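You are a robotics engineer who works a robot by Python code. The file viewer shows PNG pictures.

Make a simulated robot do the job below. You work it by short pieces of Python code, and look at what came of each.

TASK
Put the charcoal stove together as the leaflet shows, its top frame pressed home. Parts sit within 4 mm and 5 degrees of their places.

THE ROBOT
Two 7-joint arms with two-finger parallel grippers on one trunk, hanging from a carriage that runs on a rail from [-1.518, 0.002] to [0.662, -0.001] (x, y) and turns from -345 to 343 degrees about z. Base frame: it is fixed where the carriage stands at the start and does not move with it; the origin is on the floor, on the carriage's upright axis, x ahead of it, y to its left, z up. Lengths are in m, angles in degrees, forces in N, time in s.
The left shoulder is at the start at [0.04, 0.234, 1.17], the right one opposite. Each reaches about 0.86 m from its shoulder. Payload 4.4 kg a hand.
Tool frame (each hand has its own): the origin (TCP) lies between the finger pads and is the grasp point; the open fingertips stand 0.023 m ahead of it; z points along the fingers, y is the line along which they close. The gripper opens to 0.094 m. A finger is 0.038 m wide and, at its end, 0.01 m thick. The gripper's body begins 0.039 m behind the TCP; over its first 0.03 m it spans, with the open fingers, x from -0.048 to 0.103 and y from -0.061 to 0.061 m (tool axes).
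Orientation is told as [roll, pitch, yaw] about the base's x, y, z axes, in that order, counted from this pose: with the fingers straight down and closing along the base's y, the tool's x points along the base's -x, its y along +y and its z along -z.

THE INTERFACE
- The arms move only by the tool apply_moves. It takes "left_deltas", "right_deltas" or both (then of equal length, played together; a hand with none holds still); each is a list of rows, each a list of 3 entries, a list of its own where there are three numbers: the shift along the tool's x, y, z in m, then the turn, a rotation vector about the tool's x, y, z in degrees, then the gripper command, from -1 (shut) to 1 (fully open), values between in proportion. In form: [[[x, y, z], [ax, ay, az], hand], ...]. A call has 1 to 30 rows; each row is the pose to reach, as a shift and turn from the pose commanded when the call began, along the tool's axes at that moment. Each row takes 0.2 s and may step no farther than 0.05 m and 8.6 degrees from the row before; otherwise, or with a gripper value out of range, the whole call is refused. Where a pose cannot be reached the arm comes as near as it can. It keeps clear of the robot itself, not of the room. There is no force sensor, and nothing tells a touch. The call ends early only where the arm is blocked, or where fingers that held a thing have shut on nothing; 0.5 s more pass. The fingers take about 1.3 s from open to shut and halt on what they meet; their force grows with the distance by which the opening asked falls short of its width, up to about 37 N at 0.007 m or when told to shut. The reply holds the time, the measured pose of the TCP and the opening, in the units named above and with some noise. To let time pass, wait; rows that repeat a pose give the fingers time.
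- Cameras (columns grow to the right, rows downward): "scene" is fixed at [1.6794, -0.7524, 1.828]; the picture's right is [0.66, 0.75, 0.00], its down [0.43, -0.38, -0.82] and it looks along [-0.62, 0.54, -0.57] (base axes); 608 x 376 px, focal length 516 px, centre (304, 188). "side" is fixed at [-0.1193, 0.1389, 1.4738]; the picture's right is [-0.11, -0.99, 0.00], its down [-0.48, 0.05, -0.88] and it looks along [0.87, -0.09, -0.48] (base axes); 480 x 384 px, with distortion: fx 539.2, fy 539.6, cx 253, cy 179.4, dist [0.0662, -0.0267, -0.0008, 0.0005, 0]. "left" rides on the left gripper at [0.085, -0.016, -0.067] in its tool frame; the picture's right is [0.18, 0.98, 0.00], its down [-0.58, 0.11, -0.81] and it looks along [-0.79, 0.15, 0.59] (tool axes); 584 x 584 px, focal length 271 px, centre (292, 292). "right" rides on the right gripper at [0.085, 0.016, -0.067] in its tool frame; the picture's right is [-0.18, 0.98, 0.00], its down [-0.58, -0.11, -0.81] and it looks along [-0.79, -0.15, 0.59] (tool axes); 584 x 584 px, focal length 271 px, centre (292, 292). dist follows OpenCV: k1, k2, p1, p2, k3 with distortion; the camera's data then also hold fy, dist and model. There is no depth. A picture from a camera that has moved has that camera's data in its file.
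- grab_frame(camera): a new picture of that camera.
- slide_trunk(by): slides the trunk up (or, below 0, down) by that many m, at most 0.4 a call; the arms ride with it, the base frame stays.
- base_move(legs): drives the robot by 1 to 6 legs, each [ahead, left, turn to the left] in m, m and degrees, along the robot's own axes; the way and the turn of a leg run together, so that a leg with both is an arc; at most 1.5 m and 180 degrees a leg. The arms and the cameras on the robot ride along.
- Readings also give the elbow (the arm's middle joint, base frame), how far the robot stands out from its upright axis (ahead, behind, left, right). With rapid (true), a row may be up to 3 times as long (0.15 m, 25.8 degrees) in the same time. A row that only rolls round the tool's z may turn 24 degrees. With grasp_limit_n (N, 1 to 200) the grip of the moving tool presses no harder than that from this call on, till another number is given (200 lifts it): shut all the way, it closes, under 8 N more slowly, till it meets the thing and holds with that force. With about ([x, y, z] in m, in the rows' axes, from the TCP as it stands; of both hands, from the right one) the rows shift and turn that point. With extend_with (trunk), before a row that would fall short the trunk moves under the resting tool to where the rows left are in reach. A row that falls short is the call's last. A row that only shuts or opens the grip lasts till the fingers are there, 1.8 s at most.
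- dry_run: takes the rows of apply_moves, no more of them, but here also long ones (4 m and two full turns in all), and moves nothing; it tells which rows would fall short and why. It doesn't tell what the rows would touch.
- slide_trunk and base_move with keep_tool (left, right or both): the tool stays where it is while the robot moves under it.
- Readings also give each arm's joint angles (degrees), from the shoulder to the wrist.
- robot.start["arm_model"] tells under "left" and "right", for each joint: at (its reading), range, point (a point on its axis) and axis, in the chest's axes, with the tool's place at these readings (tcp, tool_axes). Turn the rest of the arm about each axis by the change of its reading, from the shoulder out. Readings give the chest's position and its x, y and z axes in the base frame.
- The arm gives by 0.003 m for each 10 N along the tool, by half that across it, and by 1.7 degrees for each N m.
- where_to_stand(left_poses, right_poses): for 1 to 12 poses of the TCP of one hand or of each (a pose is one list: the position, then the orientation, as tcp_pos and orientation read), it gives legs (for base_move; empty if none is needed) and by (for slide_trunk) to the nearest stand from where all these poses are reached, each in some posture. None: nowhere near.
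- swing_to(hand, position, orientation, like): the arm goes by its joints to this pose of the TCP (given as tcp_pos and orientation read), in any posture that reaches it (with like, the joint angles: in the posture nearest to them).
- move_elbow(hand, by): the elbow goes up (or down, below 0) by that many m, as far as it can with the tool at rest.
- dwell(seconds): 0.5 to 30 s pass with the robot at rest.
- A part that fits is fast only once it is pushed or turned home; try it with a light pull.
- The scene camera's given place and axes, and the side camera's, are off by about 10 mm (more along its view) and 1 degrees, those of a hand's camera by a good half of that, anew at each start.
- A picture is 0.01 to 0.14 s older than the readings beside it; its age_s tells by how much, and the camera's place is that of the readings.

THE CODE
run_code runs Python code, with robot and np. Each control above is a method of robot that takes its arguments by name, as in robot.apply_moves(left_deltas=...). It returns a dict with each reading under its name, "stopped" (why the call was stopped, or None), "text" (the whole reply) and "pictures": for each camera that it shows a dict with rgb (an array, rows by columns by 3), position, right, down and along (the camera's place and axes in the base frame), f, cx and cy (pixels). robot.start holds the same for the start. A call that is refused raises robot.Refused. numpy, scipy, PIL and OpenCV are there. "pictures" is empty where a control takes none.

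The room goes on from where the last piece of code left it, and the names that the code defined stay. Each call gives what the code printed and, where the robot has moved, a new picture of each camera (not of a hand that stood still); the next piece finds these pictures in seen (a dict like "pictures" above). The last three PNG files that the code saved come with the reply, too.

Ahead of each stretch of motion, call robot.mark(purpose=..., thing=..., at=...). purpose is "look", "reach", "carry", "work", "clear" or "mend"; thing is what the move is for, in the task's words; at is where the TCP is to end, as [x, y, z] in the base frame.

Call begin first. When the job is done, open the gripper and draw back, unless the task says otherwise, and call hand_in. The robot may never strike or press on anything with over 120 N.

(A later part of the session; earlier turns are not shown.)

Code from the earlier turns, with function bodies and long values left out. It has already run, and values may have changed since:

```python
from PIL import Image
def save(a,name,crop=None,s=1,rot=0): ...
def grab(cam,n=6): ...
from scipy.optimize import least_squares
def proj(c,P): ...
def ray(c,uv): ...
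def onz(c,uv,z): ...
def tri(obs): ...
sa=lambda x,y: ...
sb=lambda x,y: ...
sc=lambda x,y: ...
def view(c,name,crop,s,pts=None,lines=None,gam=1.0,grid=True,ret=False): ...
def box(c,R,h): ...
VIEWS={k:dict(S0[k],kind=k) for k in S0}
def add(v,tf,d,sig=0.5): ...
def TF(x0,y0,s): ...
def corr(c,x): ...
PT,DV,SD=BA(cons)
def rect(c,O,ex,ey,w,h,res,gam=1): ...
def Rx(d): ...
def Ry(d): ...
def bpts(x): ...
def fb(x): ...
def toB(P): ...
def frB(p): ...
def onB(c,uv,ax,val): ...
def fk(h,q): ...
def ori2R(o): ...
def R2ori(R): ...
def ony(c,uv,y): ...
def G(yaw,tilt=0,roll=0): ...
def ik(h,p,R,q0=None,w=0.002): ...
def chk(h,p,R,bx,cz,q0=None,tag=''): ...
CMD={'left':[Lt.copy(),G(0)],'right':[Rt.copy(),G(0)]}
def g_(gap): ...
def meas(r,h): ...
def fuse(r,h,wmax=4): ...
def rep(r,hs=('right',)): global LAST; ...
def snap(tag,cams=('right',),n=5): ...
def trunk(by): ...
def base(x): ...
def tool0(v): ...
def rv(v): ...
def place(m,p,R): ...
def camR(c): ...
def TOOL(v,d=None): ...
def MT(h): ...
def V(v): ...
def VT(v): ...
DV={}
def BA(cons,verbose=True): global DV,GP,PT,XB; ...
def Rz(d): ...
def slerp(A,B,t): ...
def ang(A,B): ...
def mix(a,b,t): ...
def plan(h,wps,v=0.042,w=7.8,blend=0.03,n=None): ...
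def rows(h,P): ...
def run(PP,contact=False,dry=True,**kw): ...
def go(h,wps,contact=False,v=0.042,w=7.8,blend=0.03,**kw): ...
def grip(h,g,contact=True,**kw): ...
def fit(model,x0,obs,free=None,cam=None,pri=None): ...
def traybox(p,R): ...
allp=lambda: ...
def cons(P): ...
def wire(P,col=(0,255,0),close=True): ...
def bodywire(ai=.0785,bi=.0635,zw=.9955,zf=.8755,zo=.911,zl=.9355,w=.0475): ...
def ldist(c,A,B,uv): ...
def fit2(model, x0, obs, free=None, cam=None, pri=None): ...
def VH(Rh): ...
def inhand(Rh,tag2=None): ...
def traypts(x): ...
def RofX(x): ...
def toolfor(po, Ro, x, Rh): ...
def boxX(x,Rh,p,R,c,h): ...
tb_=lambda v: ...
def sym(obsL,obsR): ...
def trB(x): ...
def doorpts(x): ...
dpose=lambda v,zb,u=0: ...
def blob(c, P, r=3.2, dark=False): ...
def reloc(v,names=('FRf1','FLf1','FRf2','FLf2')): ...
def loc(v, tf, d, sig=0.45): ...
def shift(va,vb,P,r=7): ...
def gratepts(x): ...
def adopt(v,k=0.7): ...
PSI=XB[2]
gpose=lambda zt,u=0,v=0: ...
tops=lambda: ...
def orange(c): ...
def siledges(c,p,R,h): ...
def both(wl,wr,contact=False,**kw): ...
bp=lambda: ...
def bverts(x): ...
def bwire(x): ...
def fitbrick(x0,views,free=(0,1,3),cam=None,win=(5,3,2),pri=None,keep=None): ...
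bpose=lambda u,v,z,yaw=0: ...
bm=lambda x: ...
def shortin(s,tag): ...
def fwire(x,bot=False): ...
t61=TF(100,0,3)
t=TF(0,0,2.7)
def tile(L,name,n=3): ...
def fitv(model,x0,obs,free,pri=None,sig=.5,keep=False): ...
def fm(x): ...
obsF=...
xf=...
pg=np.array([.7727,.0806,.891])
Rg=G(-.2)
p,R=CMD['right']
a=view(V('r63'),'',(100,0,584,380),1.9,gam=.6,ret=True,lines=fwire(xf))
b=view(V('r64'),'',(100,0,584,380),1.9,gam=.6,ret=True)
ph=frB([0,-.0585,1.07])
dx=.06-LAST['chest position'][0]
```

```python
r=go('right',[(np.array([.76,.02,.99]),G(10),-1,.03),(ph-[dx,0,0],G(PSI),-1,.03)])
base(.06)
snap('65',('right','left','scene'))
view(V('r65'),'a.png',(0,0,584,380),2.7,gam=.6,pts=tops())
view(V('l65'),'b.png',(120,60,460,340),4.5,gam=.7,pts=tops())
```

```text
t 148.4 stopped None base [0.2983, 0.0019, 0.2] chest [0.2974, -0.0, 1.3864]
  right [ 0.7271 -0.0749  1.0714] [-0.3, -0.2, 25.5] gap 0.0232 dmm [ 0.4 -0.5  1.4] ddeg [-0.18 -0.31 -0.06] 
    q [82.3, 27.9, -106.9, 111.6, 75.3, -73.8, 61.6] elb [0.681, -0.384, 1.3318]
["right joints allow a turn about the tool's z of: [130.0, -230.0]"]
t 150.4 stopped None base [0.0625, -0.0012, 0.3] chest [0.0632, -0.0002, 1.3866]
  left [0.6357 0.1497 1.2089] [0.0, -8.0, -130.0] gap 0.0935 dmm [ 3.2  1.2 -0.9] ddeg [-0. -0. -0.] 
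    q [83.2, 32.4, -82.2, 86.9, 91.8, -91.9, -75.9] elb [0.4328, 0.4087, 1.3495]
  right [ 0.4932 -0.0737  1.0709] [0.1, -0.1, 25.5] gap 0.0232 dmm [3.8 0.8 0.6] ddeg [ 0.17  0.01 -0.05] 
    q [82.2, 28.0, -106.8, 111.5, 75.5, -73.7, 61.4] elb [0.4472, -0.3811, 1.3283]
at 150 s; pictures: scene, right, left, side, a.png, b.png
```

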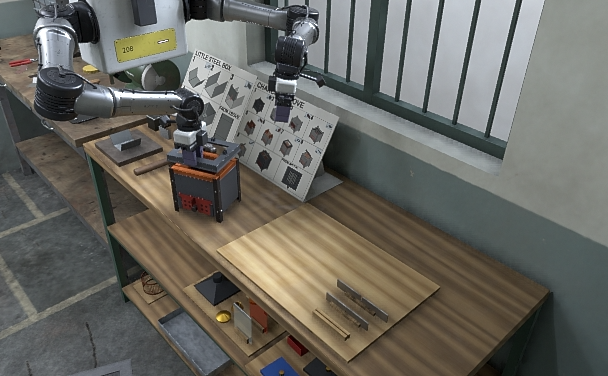

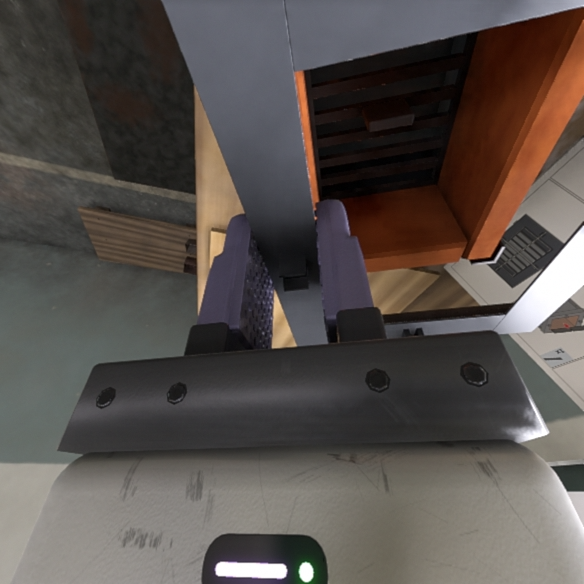

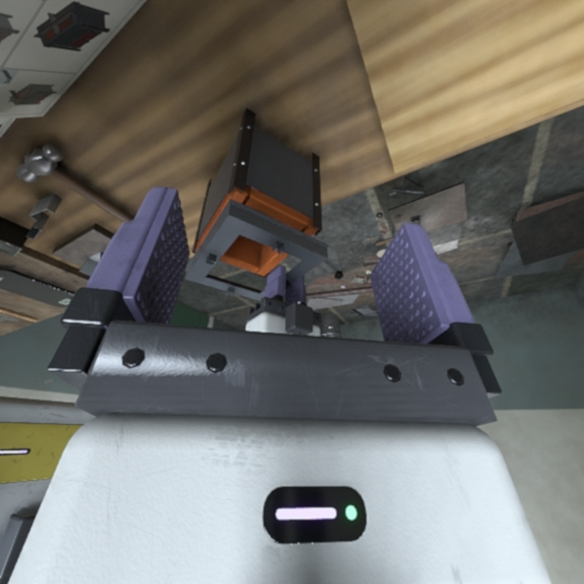

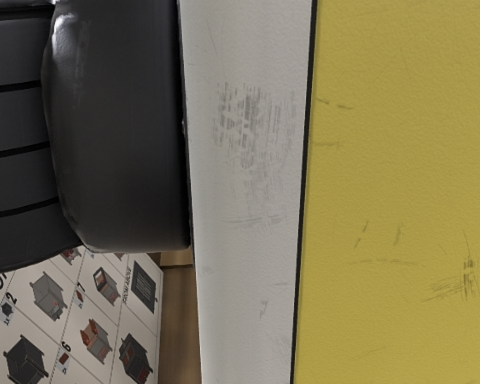

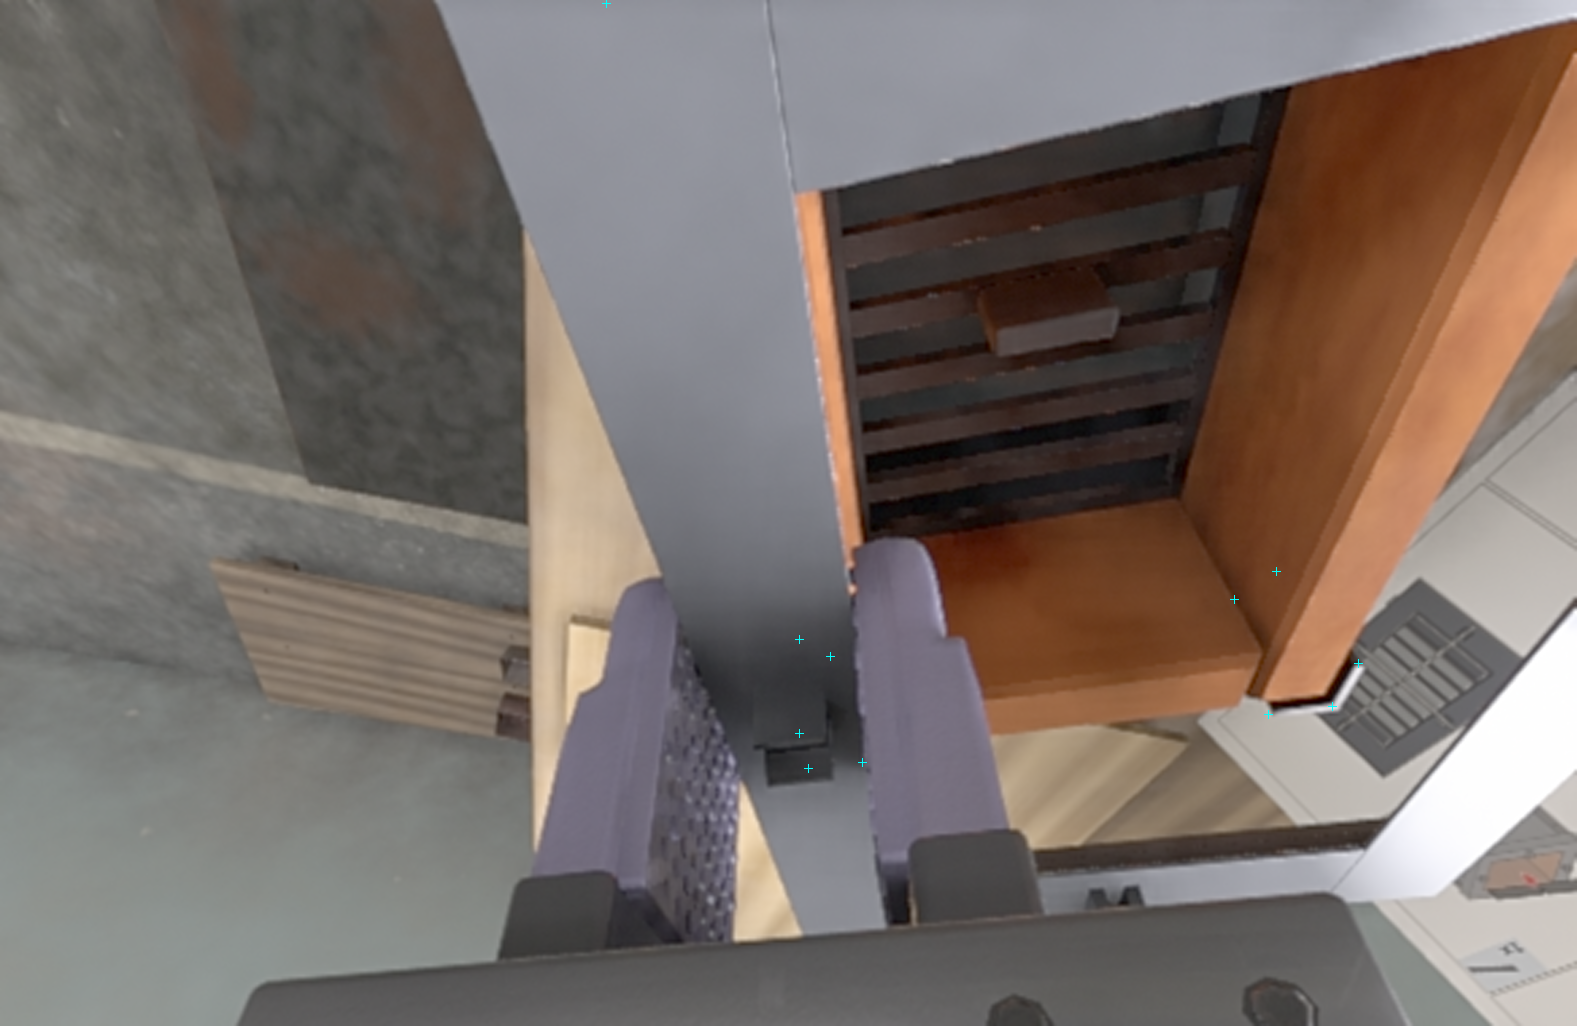

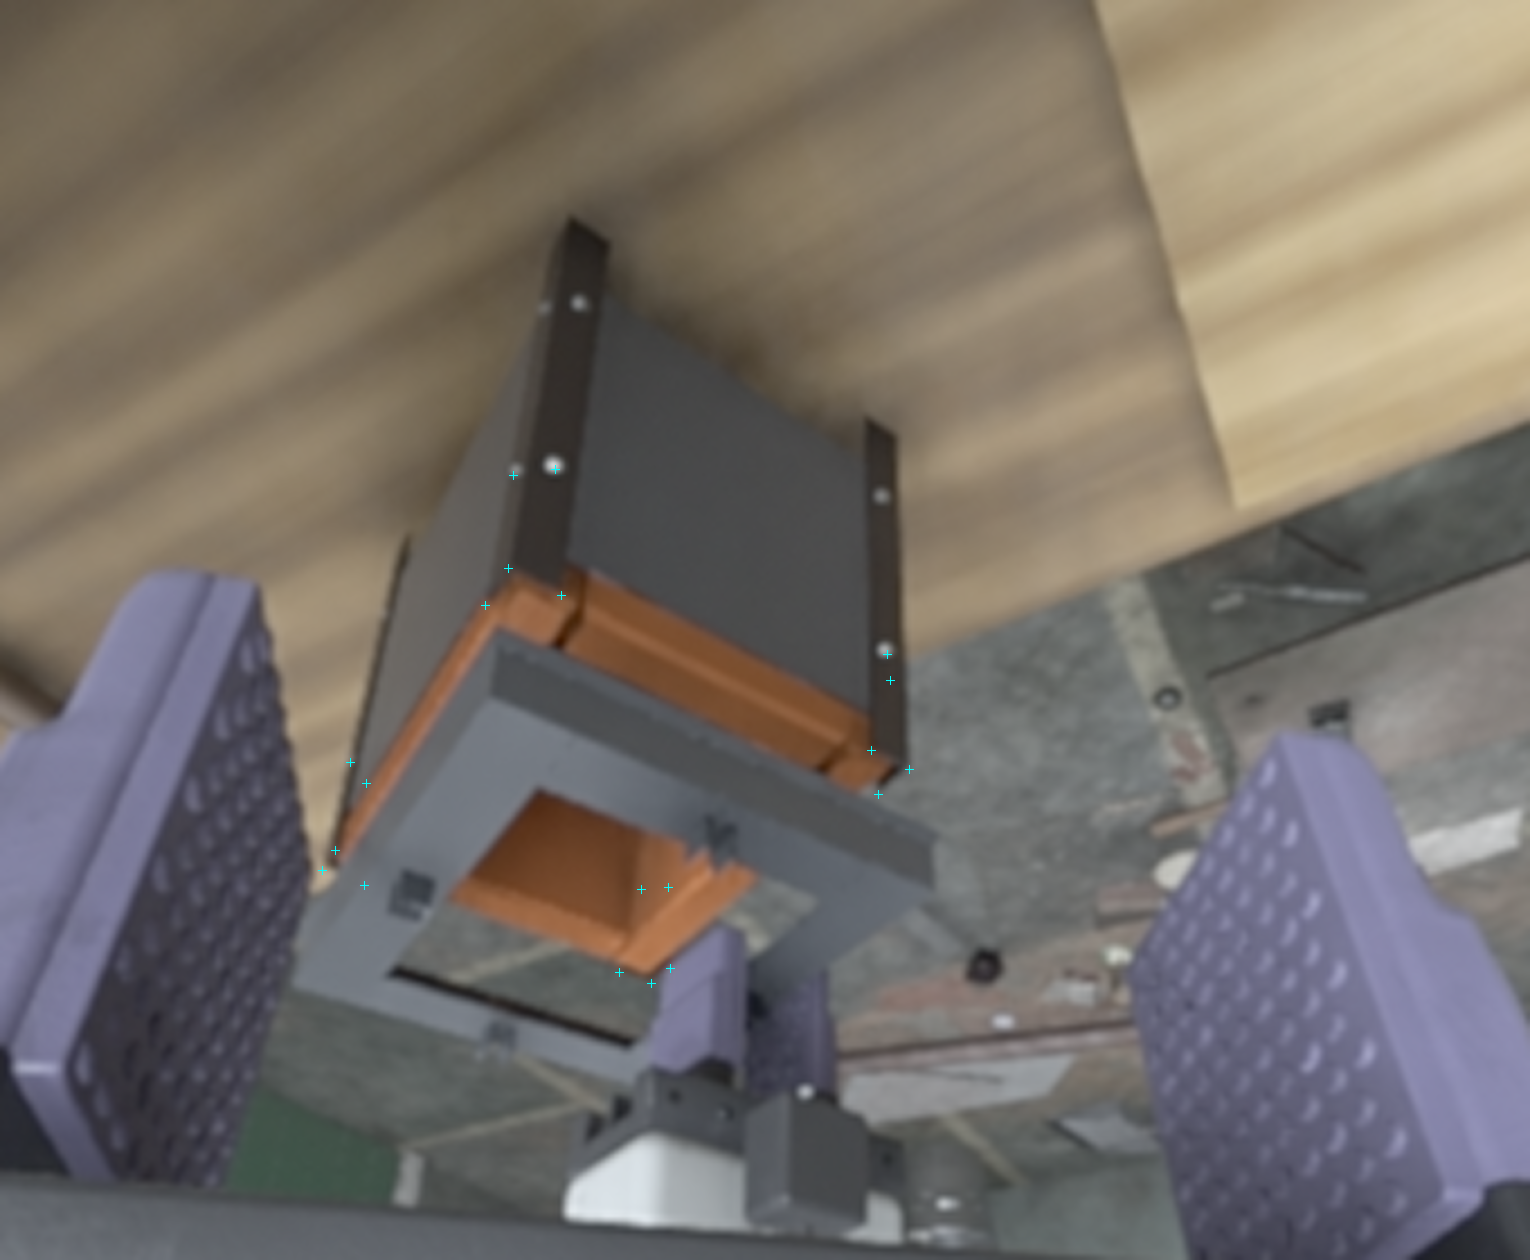

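```python
tl=TF(120,60,4.5)
c=V('l65')
for k in PT:
    if k.startswith('B:') and k[2:4] in('BR','FR'): print(k,np.round((proj(c,PT[k])-[120,60])*4.5-.5),np.round(toB(PT[k]),4))
c=V('r65')
for k in PT:
    if k.startswith('B:BRtop'): print(k,np.round((proj(c,PT[k]))*2.7-.5))
obH=[('r65',t,[('iNR',(794,193)),('iFL',(1364,849)),('FL',(1440,893)),(('NR','FR'),(436,1)),(('NR','FR'),(660,572)),(('NR','FR'),(802,932)),(('iNR','iFR'),(844,555)),(('iNR','iNL'),(1576,17)),(('iNR','iNL'),(1292,86)),(('iNL','iFL'),(1576,606)),(('iNL','iFL'),(1465,734)),(('NL','FL'),(1512,824))])]
xfh=fit2(fm,np.r_[0,.0585,-.011,0,0,0,xf[6:]],obH,free=range(6),cam=VH(G(0)))
view(V('r65'),'a.png',(400,150,584,345),7,gam=.6,pts=tops())
```

```text
B:FRtop [909. 769.] [ 0.0832 -0.0681  1.0103]
B:FRtopu [878. 794.] [ 0.0679 -0.0681  1.0103]
B:FRtopv [871. 750.] [ 0.0832 -0.0528  1.0103]
B:FRbot [896. 439.] [ 0.0832 -0.0681  0.8512]
B:FRbotu [871. 468.] [ 0.0679 -0.0681  0.8512]
B:FRbotv [864. 418.] [ 0.0832 -0.0528  0.8512]
B:FRf1 [885. 527.] [ 0.075  -0.0686  0.8908]
B:FRs1 [882. 499.] [ 0.0837 -0.0599  0.8908]
B:FRf2 [890. 680.] [ 0.075  -0.0686  0.9659]
B:FRs2 [887. 654.] [ 0.0837 -0.0599  0.9659]
B:BRtop [508. 568.] [0.0832 0.0681 1.0103]
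B:BRtopu [485. 605.] [0.0679 0.0681 1.0103]
B:BRtopv [561. 595.] [0.0832 0.0528 1.0103]
B:BRbot [568. 219.] [0.0832 0.0681 0.8512]
B:BRbotu [547. 259.] [0.0679 0.0681 0.8512]
B:BRbotv [610. 247.] [0.0832 0.0528 0.8512]
B:BRf1 [542. 314.] [0.075  0.0686 0.8908]
B:BRs1 [580. 307.] [0.0837 0.0599 0.8908]
B:BRf2 [513. 475.] [0.075  0.0686 0.9659]
B:BRs2 [555. 469.] [0.0837 0.0599 0.9659]
B:BRtop [1332.  706.]
B:BRtopu [1358.  663.]
B:BRtopv [1268.  714.]
fit [-0.0003  0.0584 -0.0102  0.0101  0.3957  0.9623  0.0853  0.0702  0.0616  0.0467  0.0168  0.0204  0.0035] 
 +- [0.0001 0.0001 0.0001 0.0494 0.16   0.1987] 
 res [-0.1  0.7  0.7 -0.4 -1.5  0.5 -0.2  0.2  0.2  0.6 -0.2  1.1 -0.1 -0.1  0.6]
at 150 s; pictures: a.png
```

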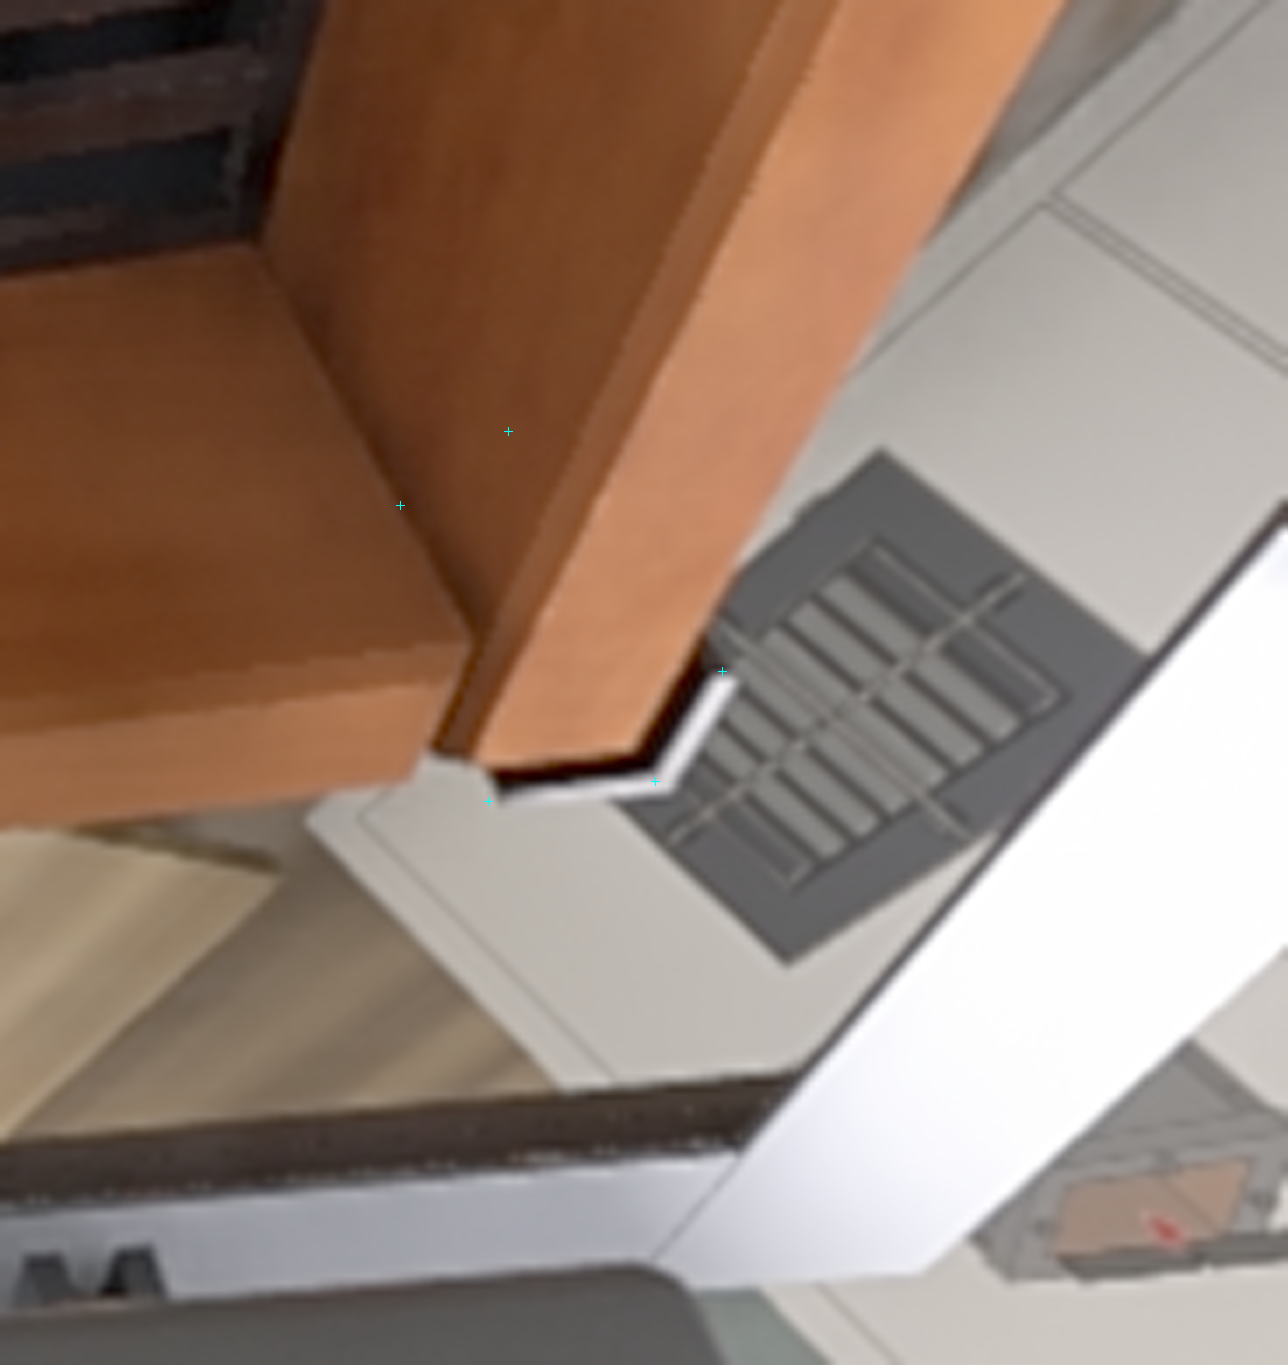

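```python
def fmB(x):
    P=fm(x);P.update({k:PT[k] for k in PT if k.startswith('B:')});return P
t7=TF(400,150,7)
ob=[('r65',t,[o for o in obH[0][2] if o[0] not in('iFL','FL')]),
    ('r65',t7,[('iFL',(746,1151)),('FL',(925,1270)),('B:BRtop',(668,791)),('B:BRtopu',(740,676)),('B:BRtopv',(494,806))]),
    ('l65',tl,[('B:BRs1',(579,302)),('B:BRs2',(553,464)),('B:BRf2',(516,469)),('B:FRs1',(882,495)),('B:FRs2',(884,649)),('B:BRbot',(570,216)),('B:FRbotv',(866,417)),
               ('FL',(491,694)),('FR',(935,886)),('NL',(294,984)),('iFL',(541,787)),('iNL',(386,976)),('iFR',(817,897))])]
c0=frB([0,0,1.06])
xw=fitv(fmB,np.r_[c0,PSI,0,0,xf[6:]],ob,free=range(6),keep=('r65','l65'))
print(toB(xw[:3]),xw[3]-PSI)
def toh(xw,v):
    p,R=TOOL(v);A=G(0)@R.T;Rr=A@RofX(xw)
    from scipy.spatial.transform import Rotation as Ro_
    return np.r_[A@(xw[:3]-p),Ro_.from_matrix(Rr).as_euler('ZYX',degrees=True)]
print(toh(xw,'r65'));print(toB(TOOL('r65')[0]),R2ori(TOOL('r65')[1]),toB(CMD['right'][0]),R2ori(CMD['right'][1]))
view(V('l65'),'b.png',(170,90,350,320),6,gam=.7,pts=tops(),lines=fwire(xw))
```

```text
fit [ 0.4676 -0.0214  1.0599 25.5797  0.1242  0.9334  0.0853  0.0702  0.0616  0.0467  0.0168  0.0204  0.0035] 
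 +- [0.0003 0.0003 0.0003 0.1105 0.1694 0.1982] 
 res [-0.   0.6 -0.   0.1 -0.1  0.6 -0.2  1.1 -0.2 -0.   0.7 -0.7 -0.1 -0.4  0.1 -0.  -0.4 -0.5  0.1  0.9  0.2  0.4  0.2  0.6  0.1 -0.3  0.4  0.1  0.   0.7  0.1
 -0.2 -0.2 -0.3 -0.7 -0.5  0.3 -0.2  0.1 -0.1  0.4 -0.8 -0.6 -0.5  0.2  1.3  0.2]
l65 [0.  0.1 1.5] [-0.05  0.06  0.04]
r65 [ 0.5 -0.2 -1.2] [-0.02 -0.02 -0.01]
[ 0.0031 -0.0013  1.0599] 0.01691206150588087
[-0.0003  0.0584 -0.0101 -0.0224  0.264   0.8713]
[ 0.0034 -0.0597  1.07  ] [ 0.0621 -0.1398 25.6019] [ 0.0037 -0.0595  1.0709] [ 0.1 -0.1 25.5]
at 150 s; pictures: b.png
```

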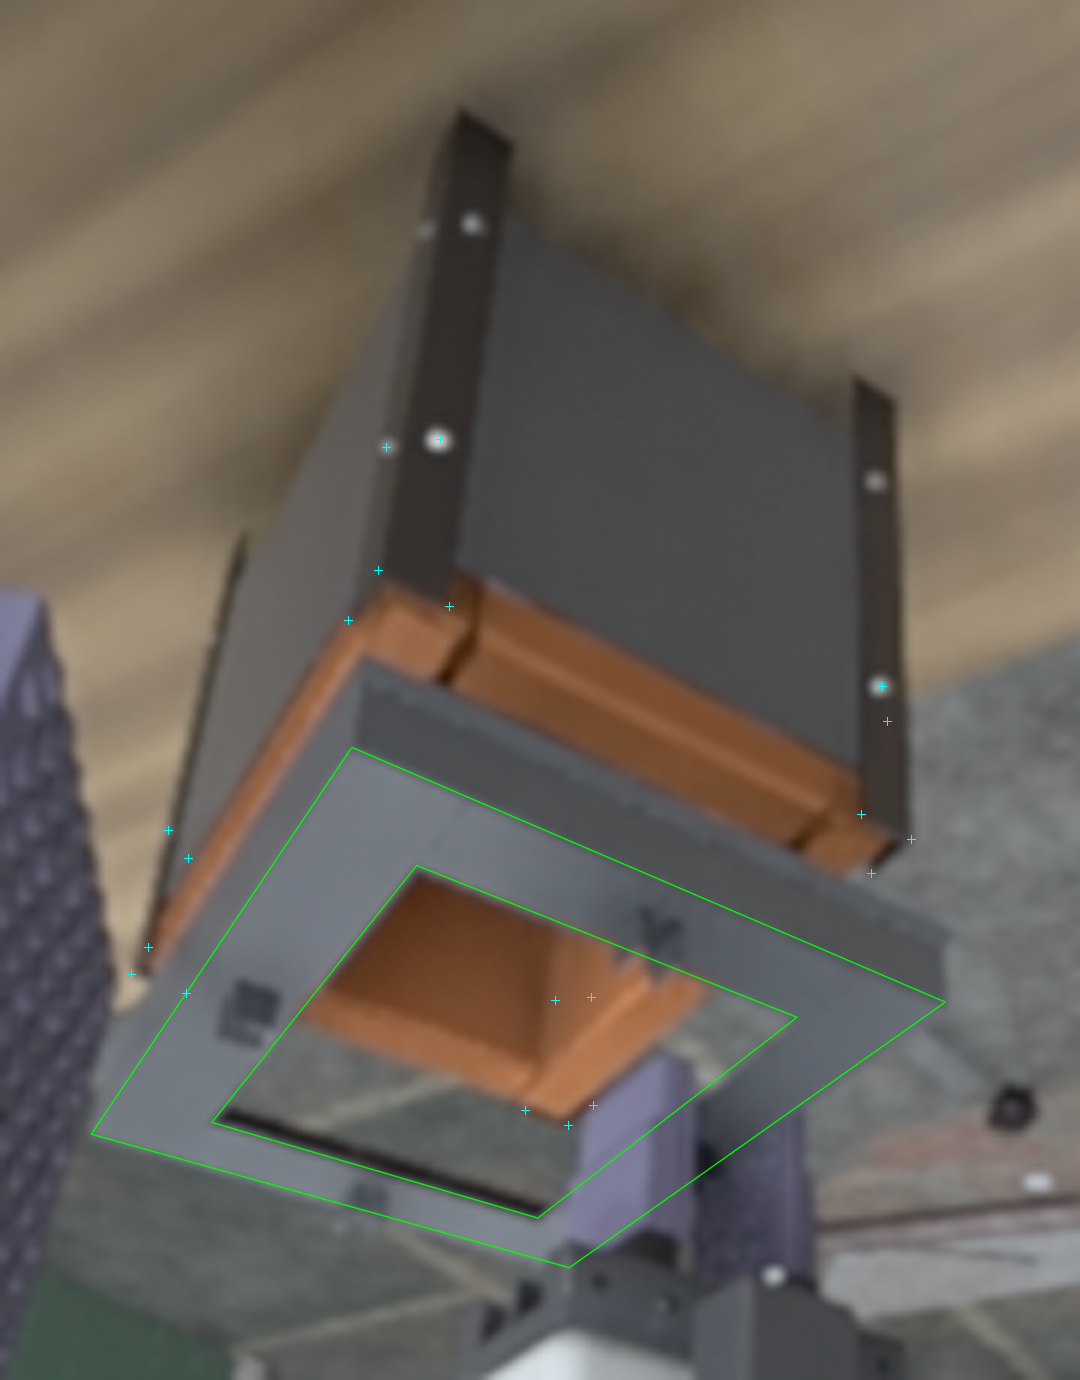

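```python
adopt('r65',.9)
xh=np.array([-.0003,.0584,-.0102,0,.2,.7])
r=run({'right':[bpose(u,v,z) for u,v,z in((.001,-.0004,1.052),(0,0,1.042),(0,0,1.036),(0,0,1.032),(0,0,1.029),(0,0,1.026),(0,0,1.0235))]},contact=True)
snap('66',('right','left','scene'))
def fromh(v,x=None):
    x=xh if x is None else x
    from scipy.spatial.transform import Rotation as Ro_
    p,R=TOOL(v);A=R@G(0).T
    return np.r_[p+A@x[:3],Ro_.from_matrix(A@RofX(x)).as_euler('ZYX',degrees=True)]
xw=np.r_[fromh('r66'),xf[6:]];print(toB(xw[:3]),xw[3:6])
def asl65(v):
    c=dict(V('l65'));c['rgb']=VIEWS[v]['rgb'];return c
view(V('r66'),'a.png',(0,0,584,380),2.7,gam=.6,lines=fwire(xw))
view(asl65('l66'),'b.png',(170,90,350,320),6,gam=.7,pts=tops(),lines=fwire(np.r_[frB([0,0,1.0235]),PSI,0,0,xf[6:]]))
```

```text
t 152.7 stopped None base [0.062, -0.0012, 0.3] chest [0.0629, -0.0002, 1.3867]
  right [ 0.4885 -0.073   1.0354] [-0.6, -0.4, 25.6] gap 0.0232 dmm [-1.1  1.   1. ] ddeg [ 0.18 -0.14  0.04] 
    q [78.8, 26.9, -108.5, 109.4, 71.3, -72.1, 61.9] elb [0.4418, -0.3728, 1.3125]
["right joints allow a turn about the tool's z of: [140.0, -240.0]"]
[-0.0003  0.0011  1.0257] [25.6426 -0.1848  0.0979]
at 153 s; pictures: scene, right, side, a.png, b.png
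```

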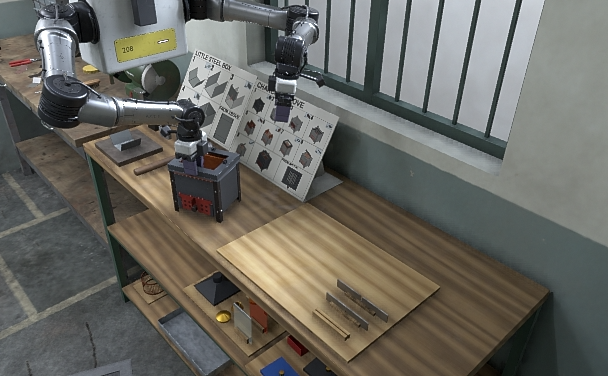

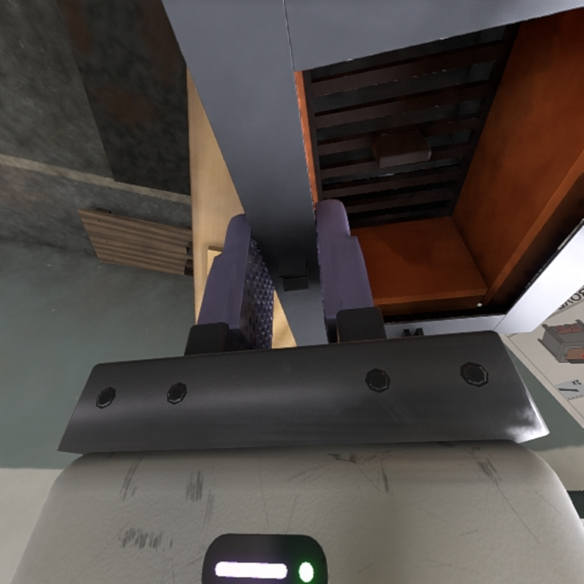

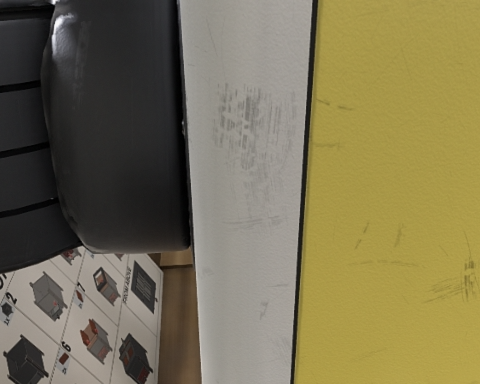

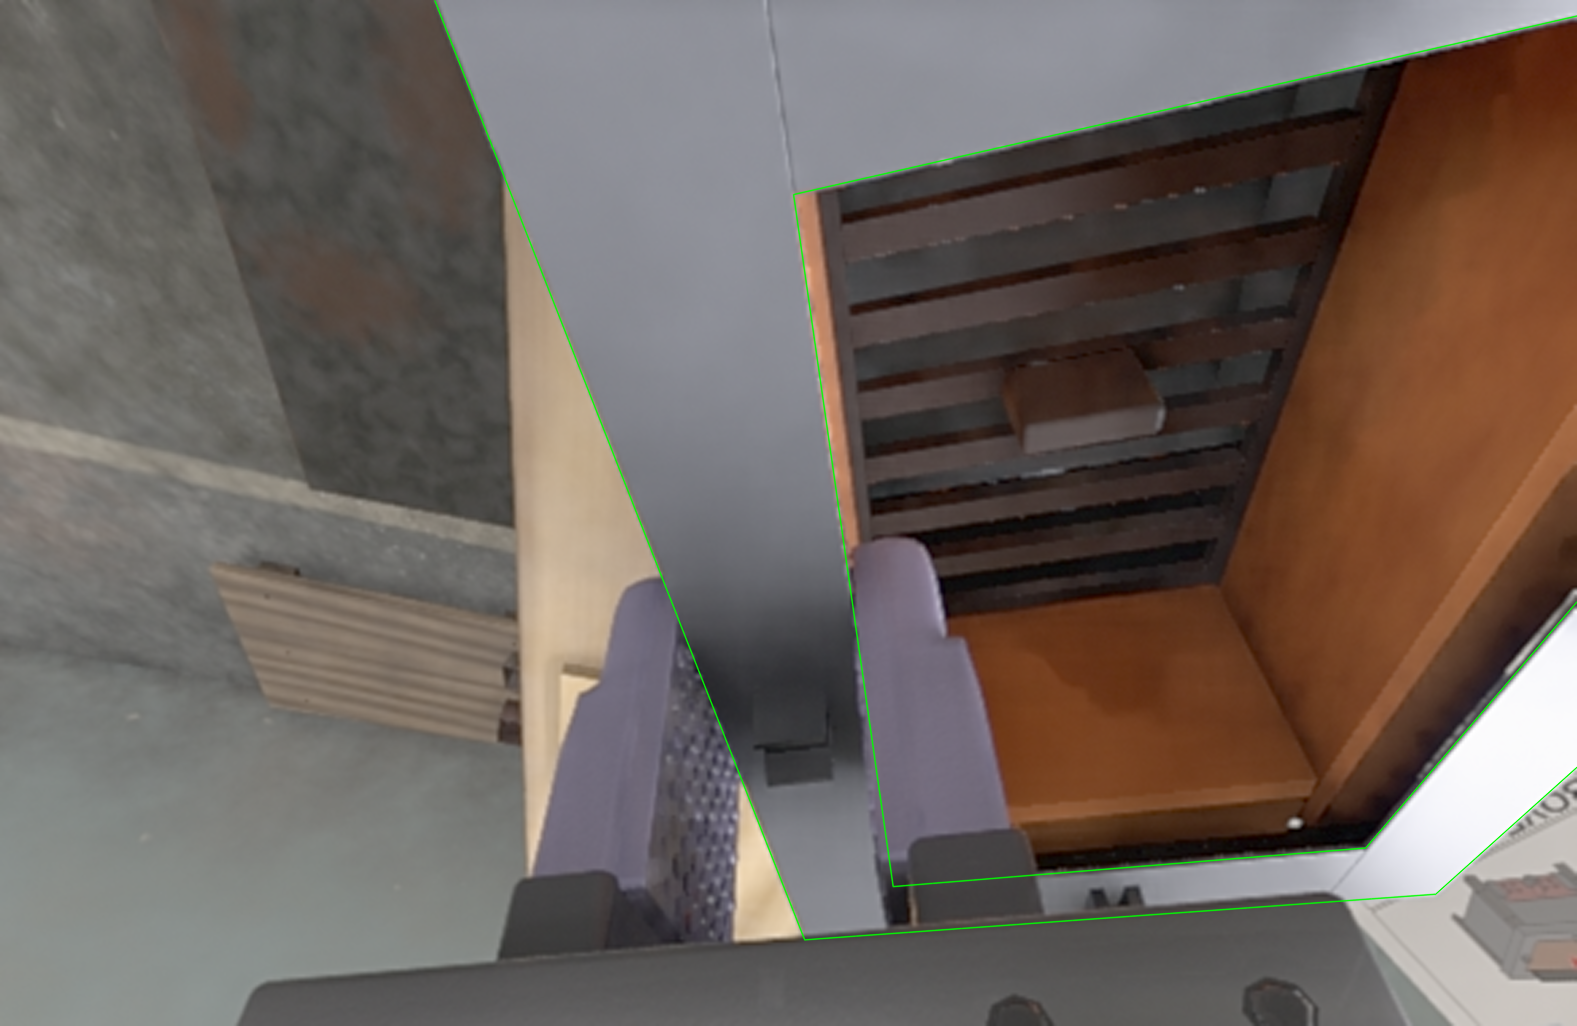

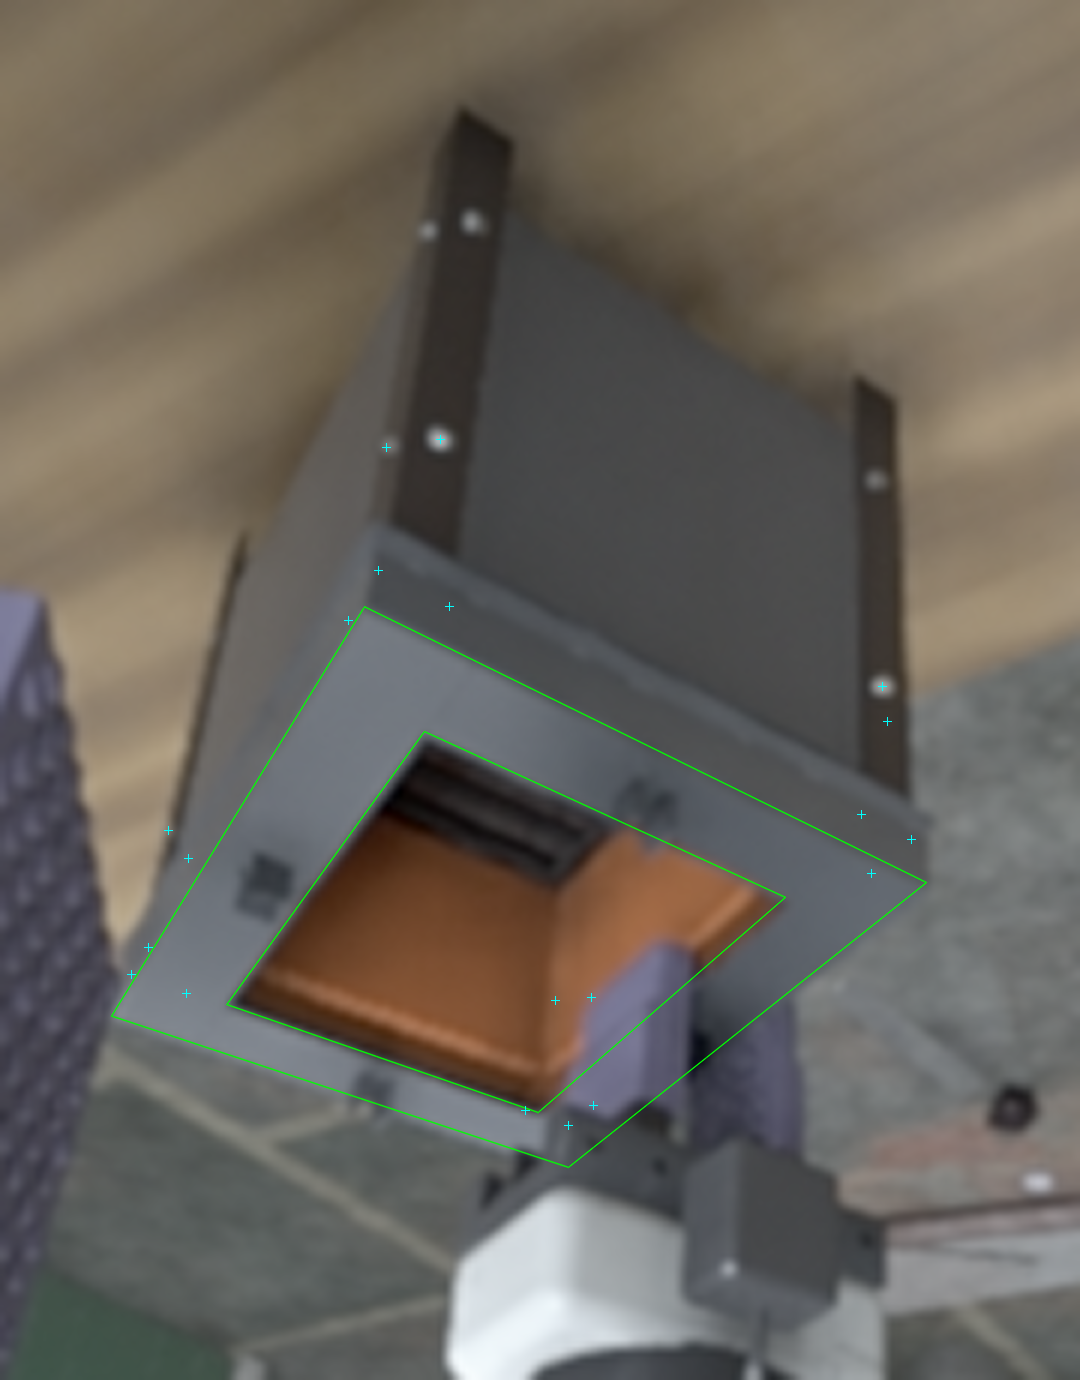

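```python
r=run({'right':[bpose(0,0,z) for z in(1.0215,1.0195,1.0175,1.016,1.0145)]},contact=True)
snap('67',('right','left','scene'))
xw=np.r_[fromh('r67'),xf[6:]];print(toB(xw[:3]),xw[3:6])
view(V('r67'),'a.png',(0,0,584,380),2.7,gam=.6,lines=fwire(xw))
view(asl65('l67'),'b.png',(170,90,350,320),6,gam=.7,pts=tops(),lines=fwire(np.r_[frB([0,0,1.0145]),PSI,0,0,xf[6:]]))
```

```text
t 154.0 stopped None base [0.062, -0.0012, 0.3] chest [0.0628, -0.0002, 1.3866]
  right [ 0.488  -0.0733  1.0255] [-0.6, -0.4, 25.4] gap 0.0232 dmm [-1.6  0.7  0.1] ddeg [ 0.18 -0.14 -0.16] 
    q [77.9, 26.7, -108.9, 108.5, 70.4, -71.5, 61.8] elb [0.4416, -0.3782, 1.3068]
["right joints allow a turn about the tool's z of: [140.0, -240.0]"]
[-0.0008  0.0007  1.0152] [25.4719 -0.1702  0.0692]
at 154 s; pictures: scene, right, side, a.png, b.png
```

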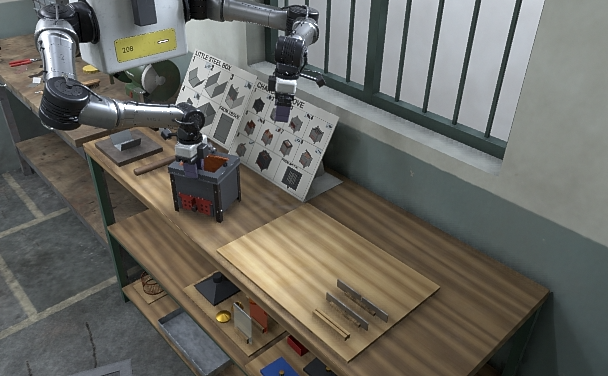

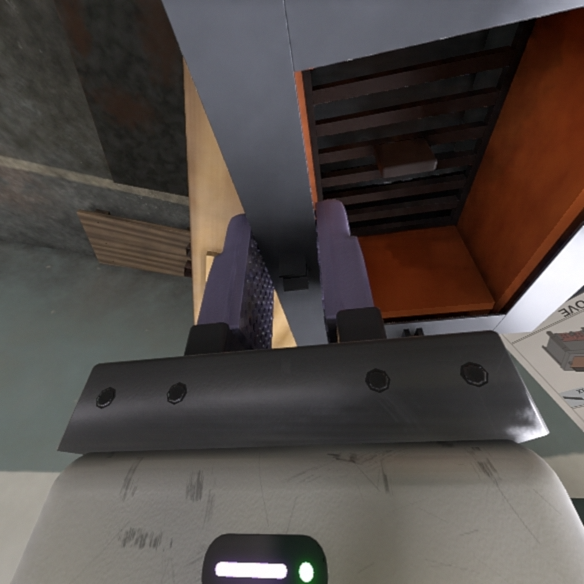

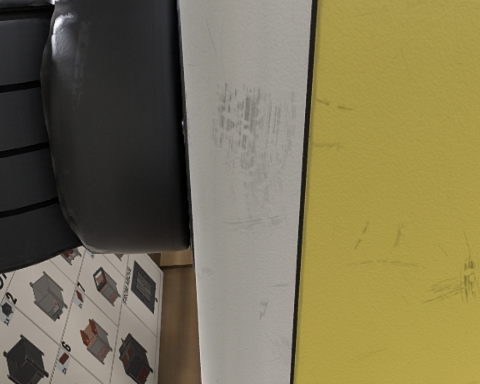

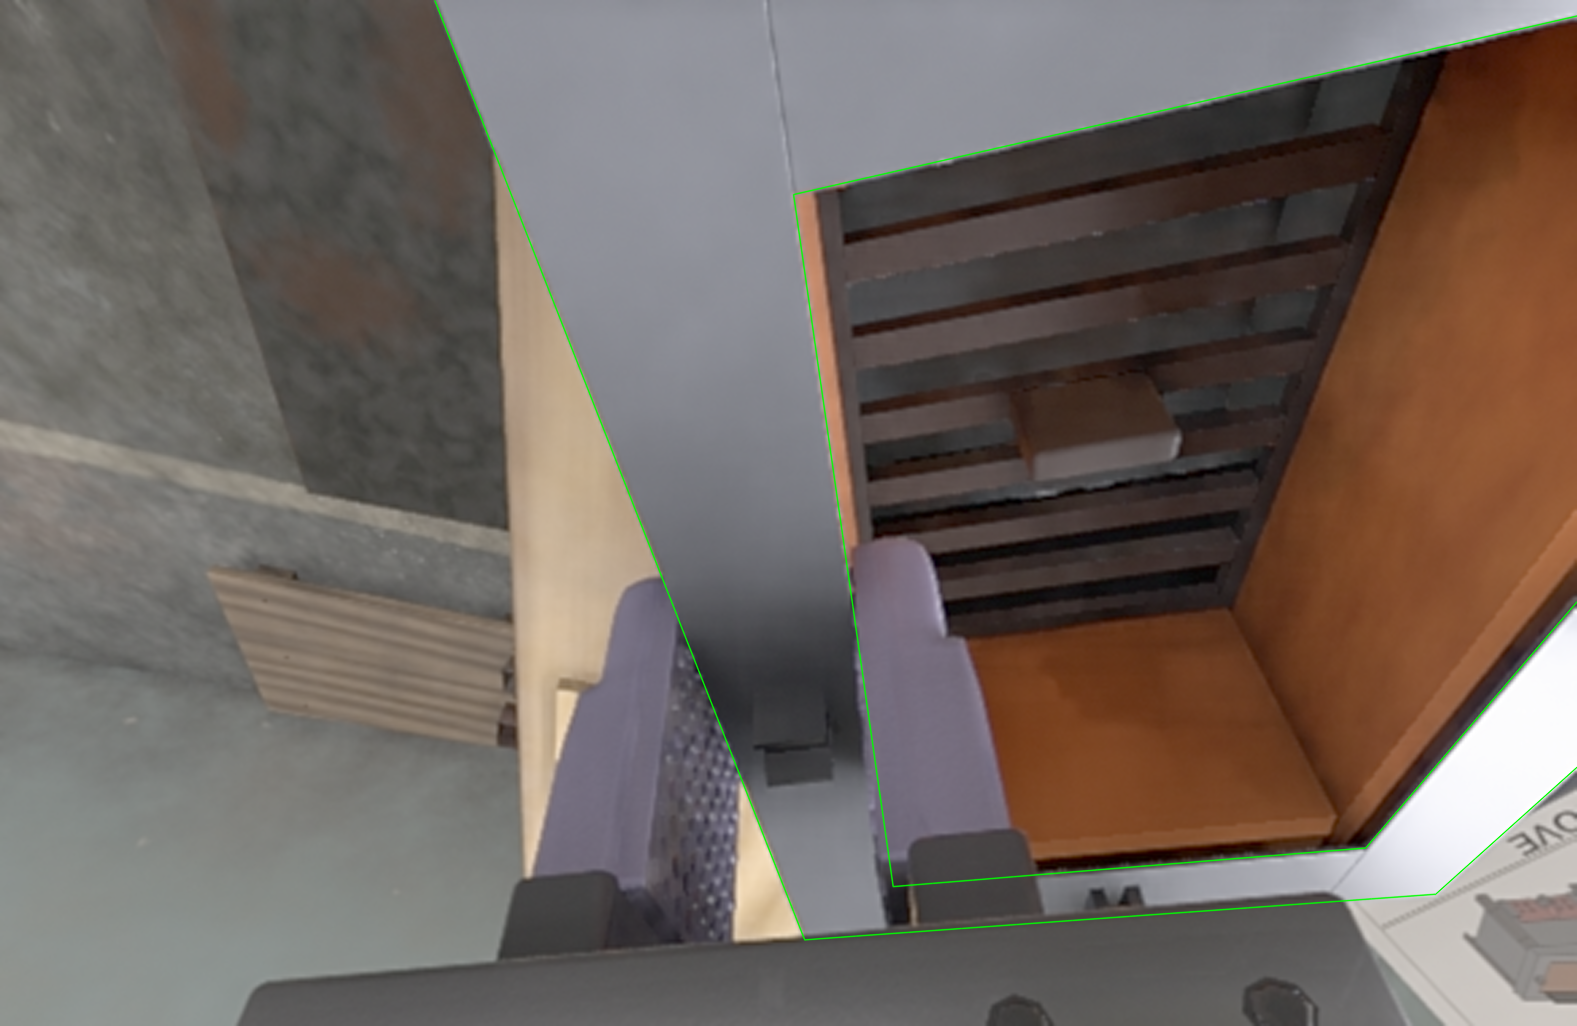

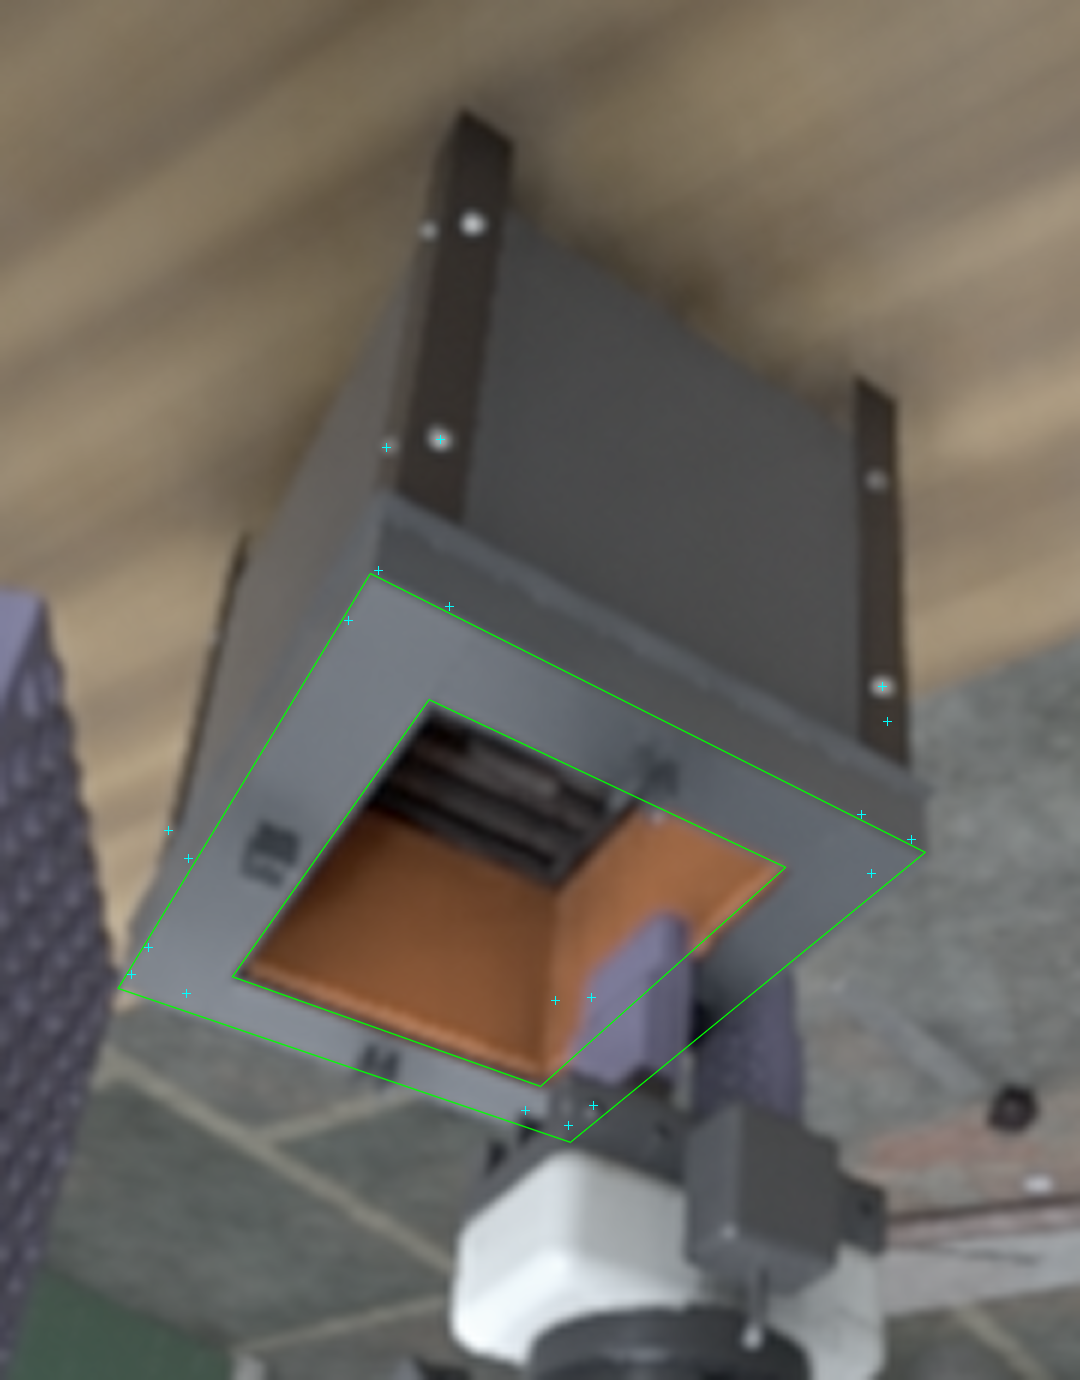

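```python
from scipy.ndimage import map_coordinates,gaussian_filter
def gray(v,s=.6): return gaussian_filter(np.asarray(VIEWS[v]['rgb'],float).mean(2)**.6,s)
def trk(A,B,uv,r,d0=(0,0),dirn=None):
    yy,xx=np.mgrid[-r:r+1,-r:r+1];X=xx+uv[0]-.5;Y=yy+uv[1]-.5;a=map_coordinates(A,[Y,X],order=3);a=(a-a.mean())/a.std()
    def f(d):
        d=d if dirn is None else np.array(d0)+d[0]*dirn
        b=map_coordinates(B,[Y+d[1],X+d[0]],order=3);return ((b-b.mean())/b.std()-a).ravel()
    if dirn is None: return least_squares(f,np.array(d0,float)+.01,diff_step=None).x
    s0=min(np.arange(-12,12.1,1),key=lambda s:(f([s])**2).sum())
    return least_squares(f,[s0+.01]).x[0]
def fheights(v,ref='l67',z0=1.0145):
    A,B=gray(ref),gray(v);c=V('l65')
    d=np.array([trk(A,B,proj(c,PT['B:'+k]),4) for k in('BRs1','BRs2','FRs1','FRs2')]);d0=d[[1,3]].mean(0)
    tb=trk(A,B,proj(c,PT['bdNR']),7)
    out={}
    for k,(u,v_,dz) in dict(lugR=(.0735,0,.004),lugL=(-.0735,0,.004),lugB=(0,.0585,.004),cBR=(.0853,.0702,-.003),cFR=(.0853,-.0702,-.003),cBL=(-.0853,.0702,0)).items():
        P=frB([u,v_,z0+dz]);uv=proj(c,P);out[k]=round(trk(A,B,uv,5 if k[0]=='l' else 4,d0,proj(c,P+[0,0,.001])-uv),2)
    print(v,'body px',np.round(d0,2),'board px',np.round(tb,2),'frame dz mm',{k:float(x) for k,x in out.items()})
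def hheight(v,ref='r67'):
    A,B=gray(ref),gray(v);c=V(ref);o={}
    for k,uv,z in(('handle',(430,168),.96),('gratecorner',(455,226),.9405),('bricktop',(478,305),1.008)):
        P=onz(c,np.array(uv,float),z);o[k]=float(round(trk(A,B,np.array(uv,float),7 if k!='bricktop' else 4,(0,0),proj(c,P-[0,0,.001])-uv),2))
    print(v,'hand dz vs body',o,'frame far corner px',np.round(trk(A,B,np.array([531.,328]),4),2),'near',np.round(trk(A,B,np.array([294.,71]),5),2))
fheights('l66');hheight('r66')
robot.mark(purpose='work',thing='top frame',at=[float(a) for a in bpose(0,0,1.012)[0]])
def pstep(zs,tag):
    run({'right':[bpose(0,0,z) for z in zs]},contact=True);snap(tag,('right','left'),n=8);print(toB(fromh('r'+tag)[:3]),fromh('r'+tag)[3:]);fheights('l'+tag);hheight('r'+tag)
pstep((1.013,1.0115,1.010),'68')
```

```text
l66 body px [-0.03  0.01] board px [ 0.04 -0.12] frame dz mm {'lugR': 8.1, 'lugL': 9.24, 'lugB': 10.12, 'cBR': 9.77, 'cFR': 9.33, 'cBL': 5.59}
r66 hand dz vs body {'handle': 9.65, 'gratecorner': 9.71, 'bricktop': -8.26} frame far corner px [-0.12 -0.21] near [ 0.05 -0.41]
t 154.8 stopped None base [0.062, -0.0015, 0.6] chest [0.0629, -0.0002, 1.3867]
  right [ 0.4904 -0.0745  1.025 ] [-0.4, -0.1, 25.6] gap 0.0232 dmm [ 0.8 -0.5  4.1] ddeg [0.23 0.22 0.04] 
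    q [77.5, 26.7, -108.9, 108.2, 70.5, -71.2, 61.3] elb [0.4447, -0.3749, 1.3035]
["right joints allow a turn about the tool's z of: [140.0, -240.0]"]
[ 0.     -0.      1.0138] [25.6584  0.0379  0.3477]
l68 body px [-0. -0.] board px [ 0.02 -0.04] frame dz mm {'lugR': -3.84, 'lugL': -2.77, 'lugB': -1.98, 'cBR': -2.33, 'cFR': -2.47, 'cBL': -0.33}
r68 hand dz vs body {'handle': -2.38, 'gratecorner': -2.36, 'bricktop': -2.25} frame far corner px [-0.1  -0.26] near [-0.01  0.09]
at 155 s; pictures: scene, side
```

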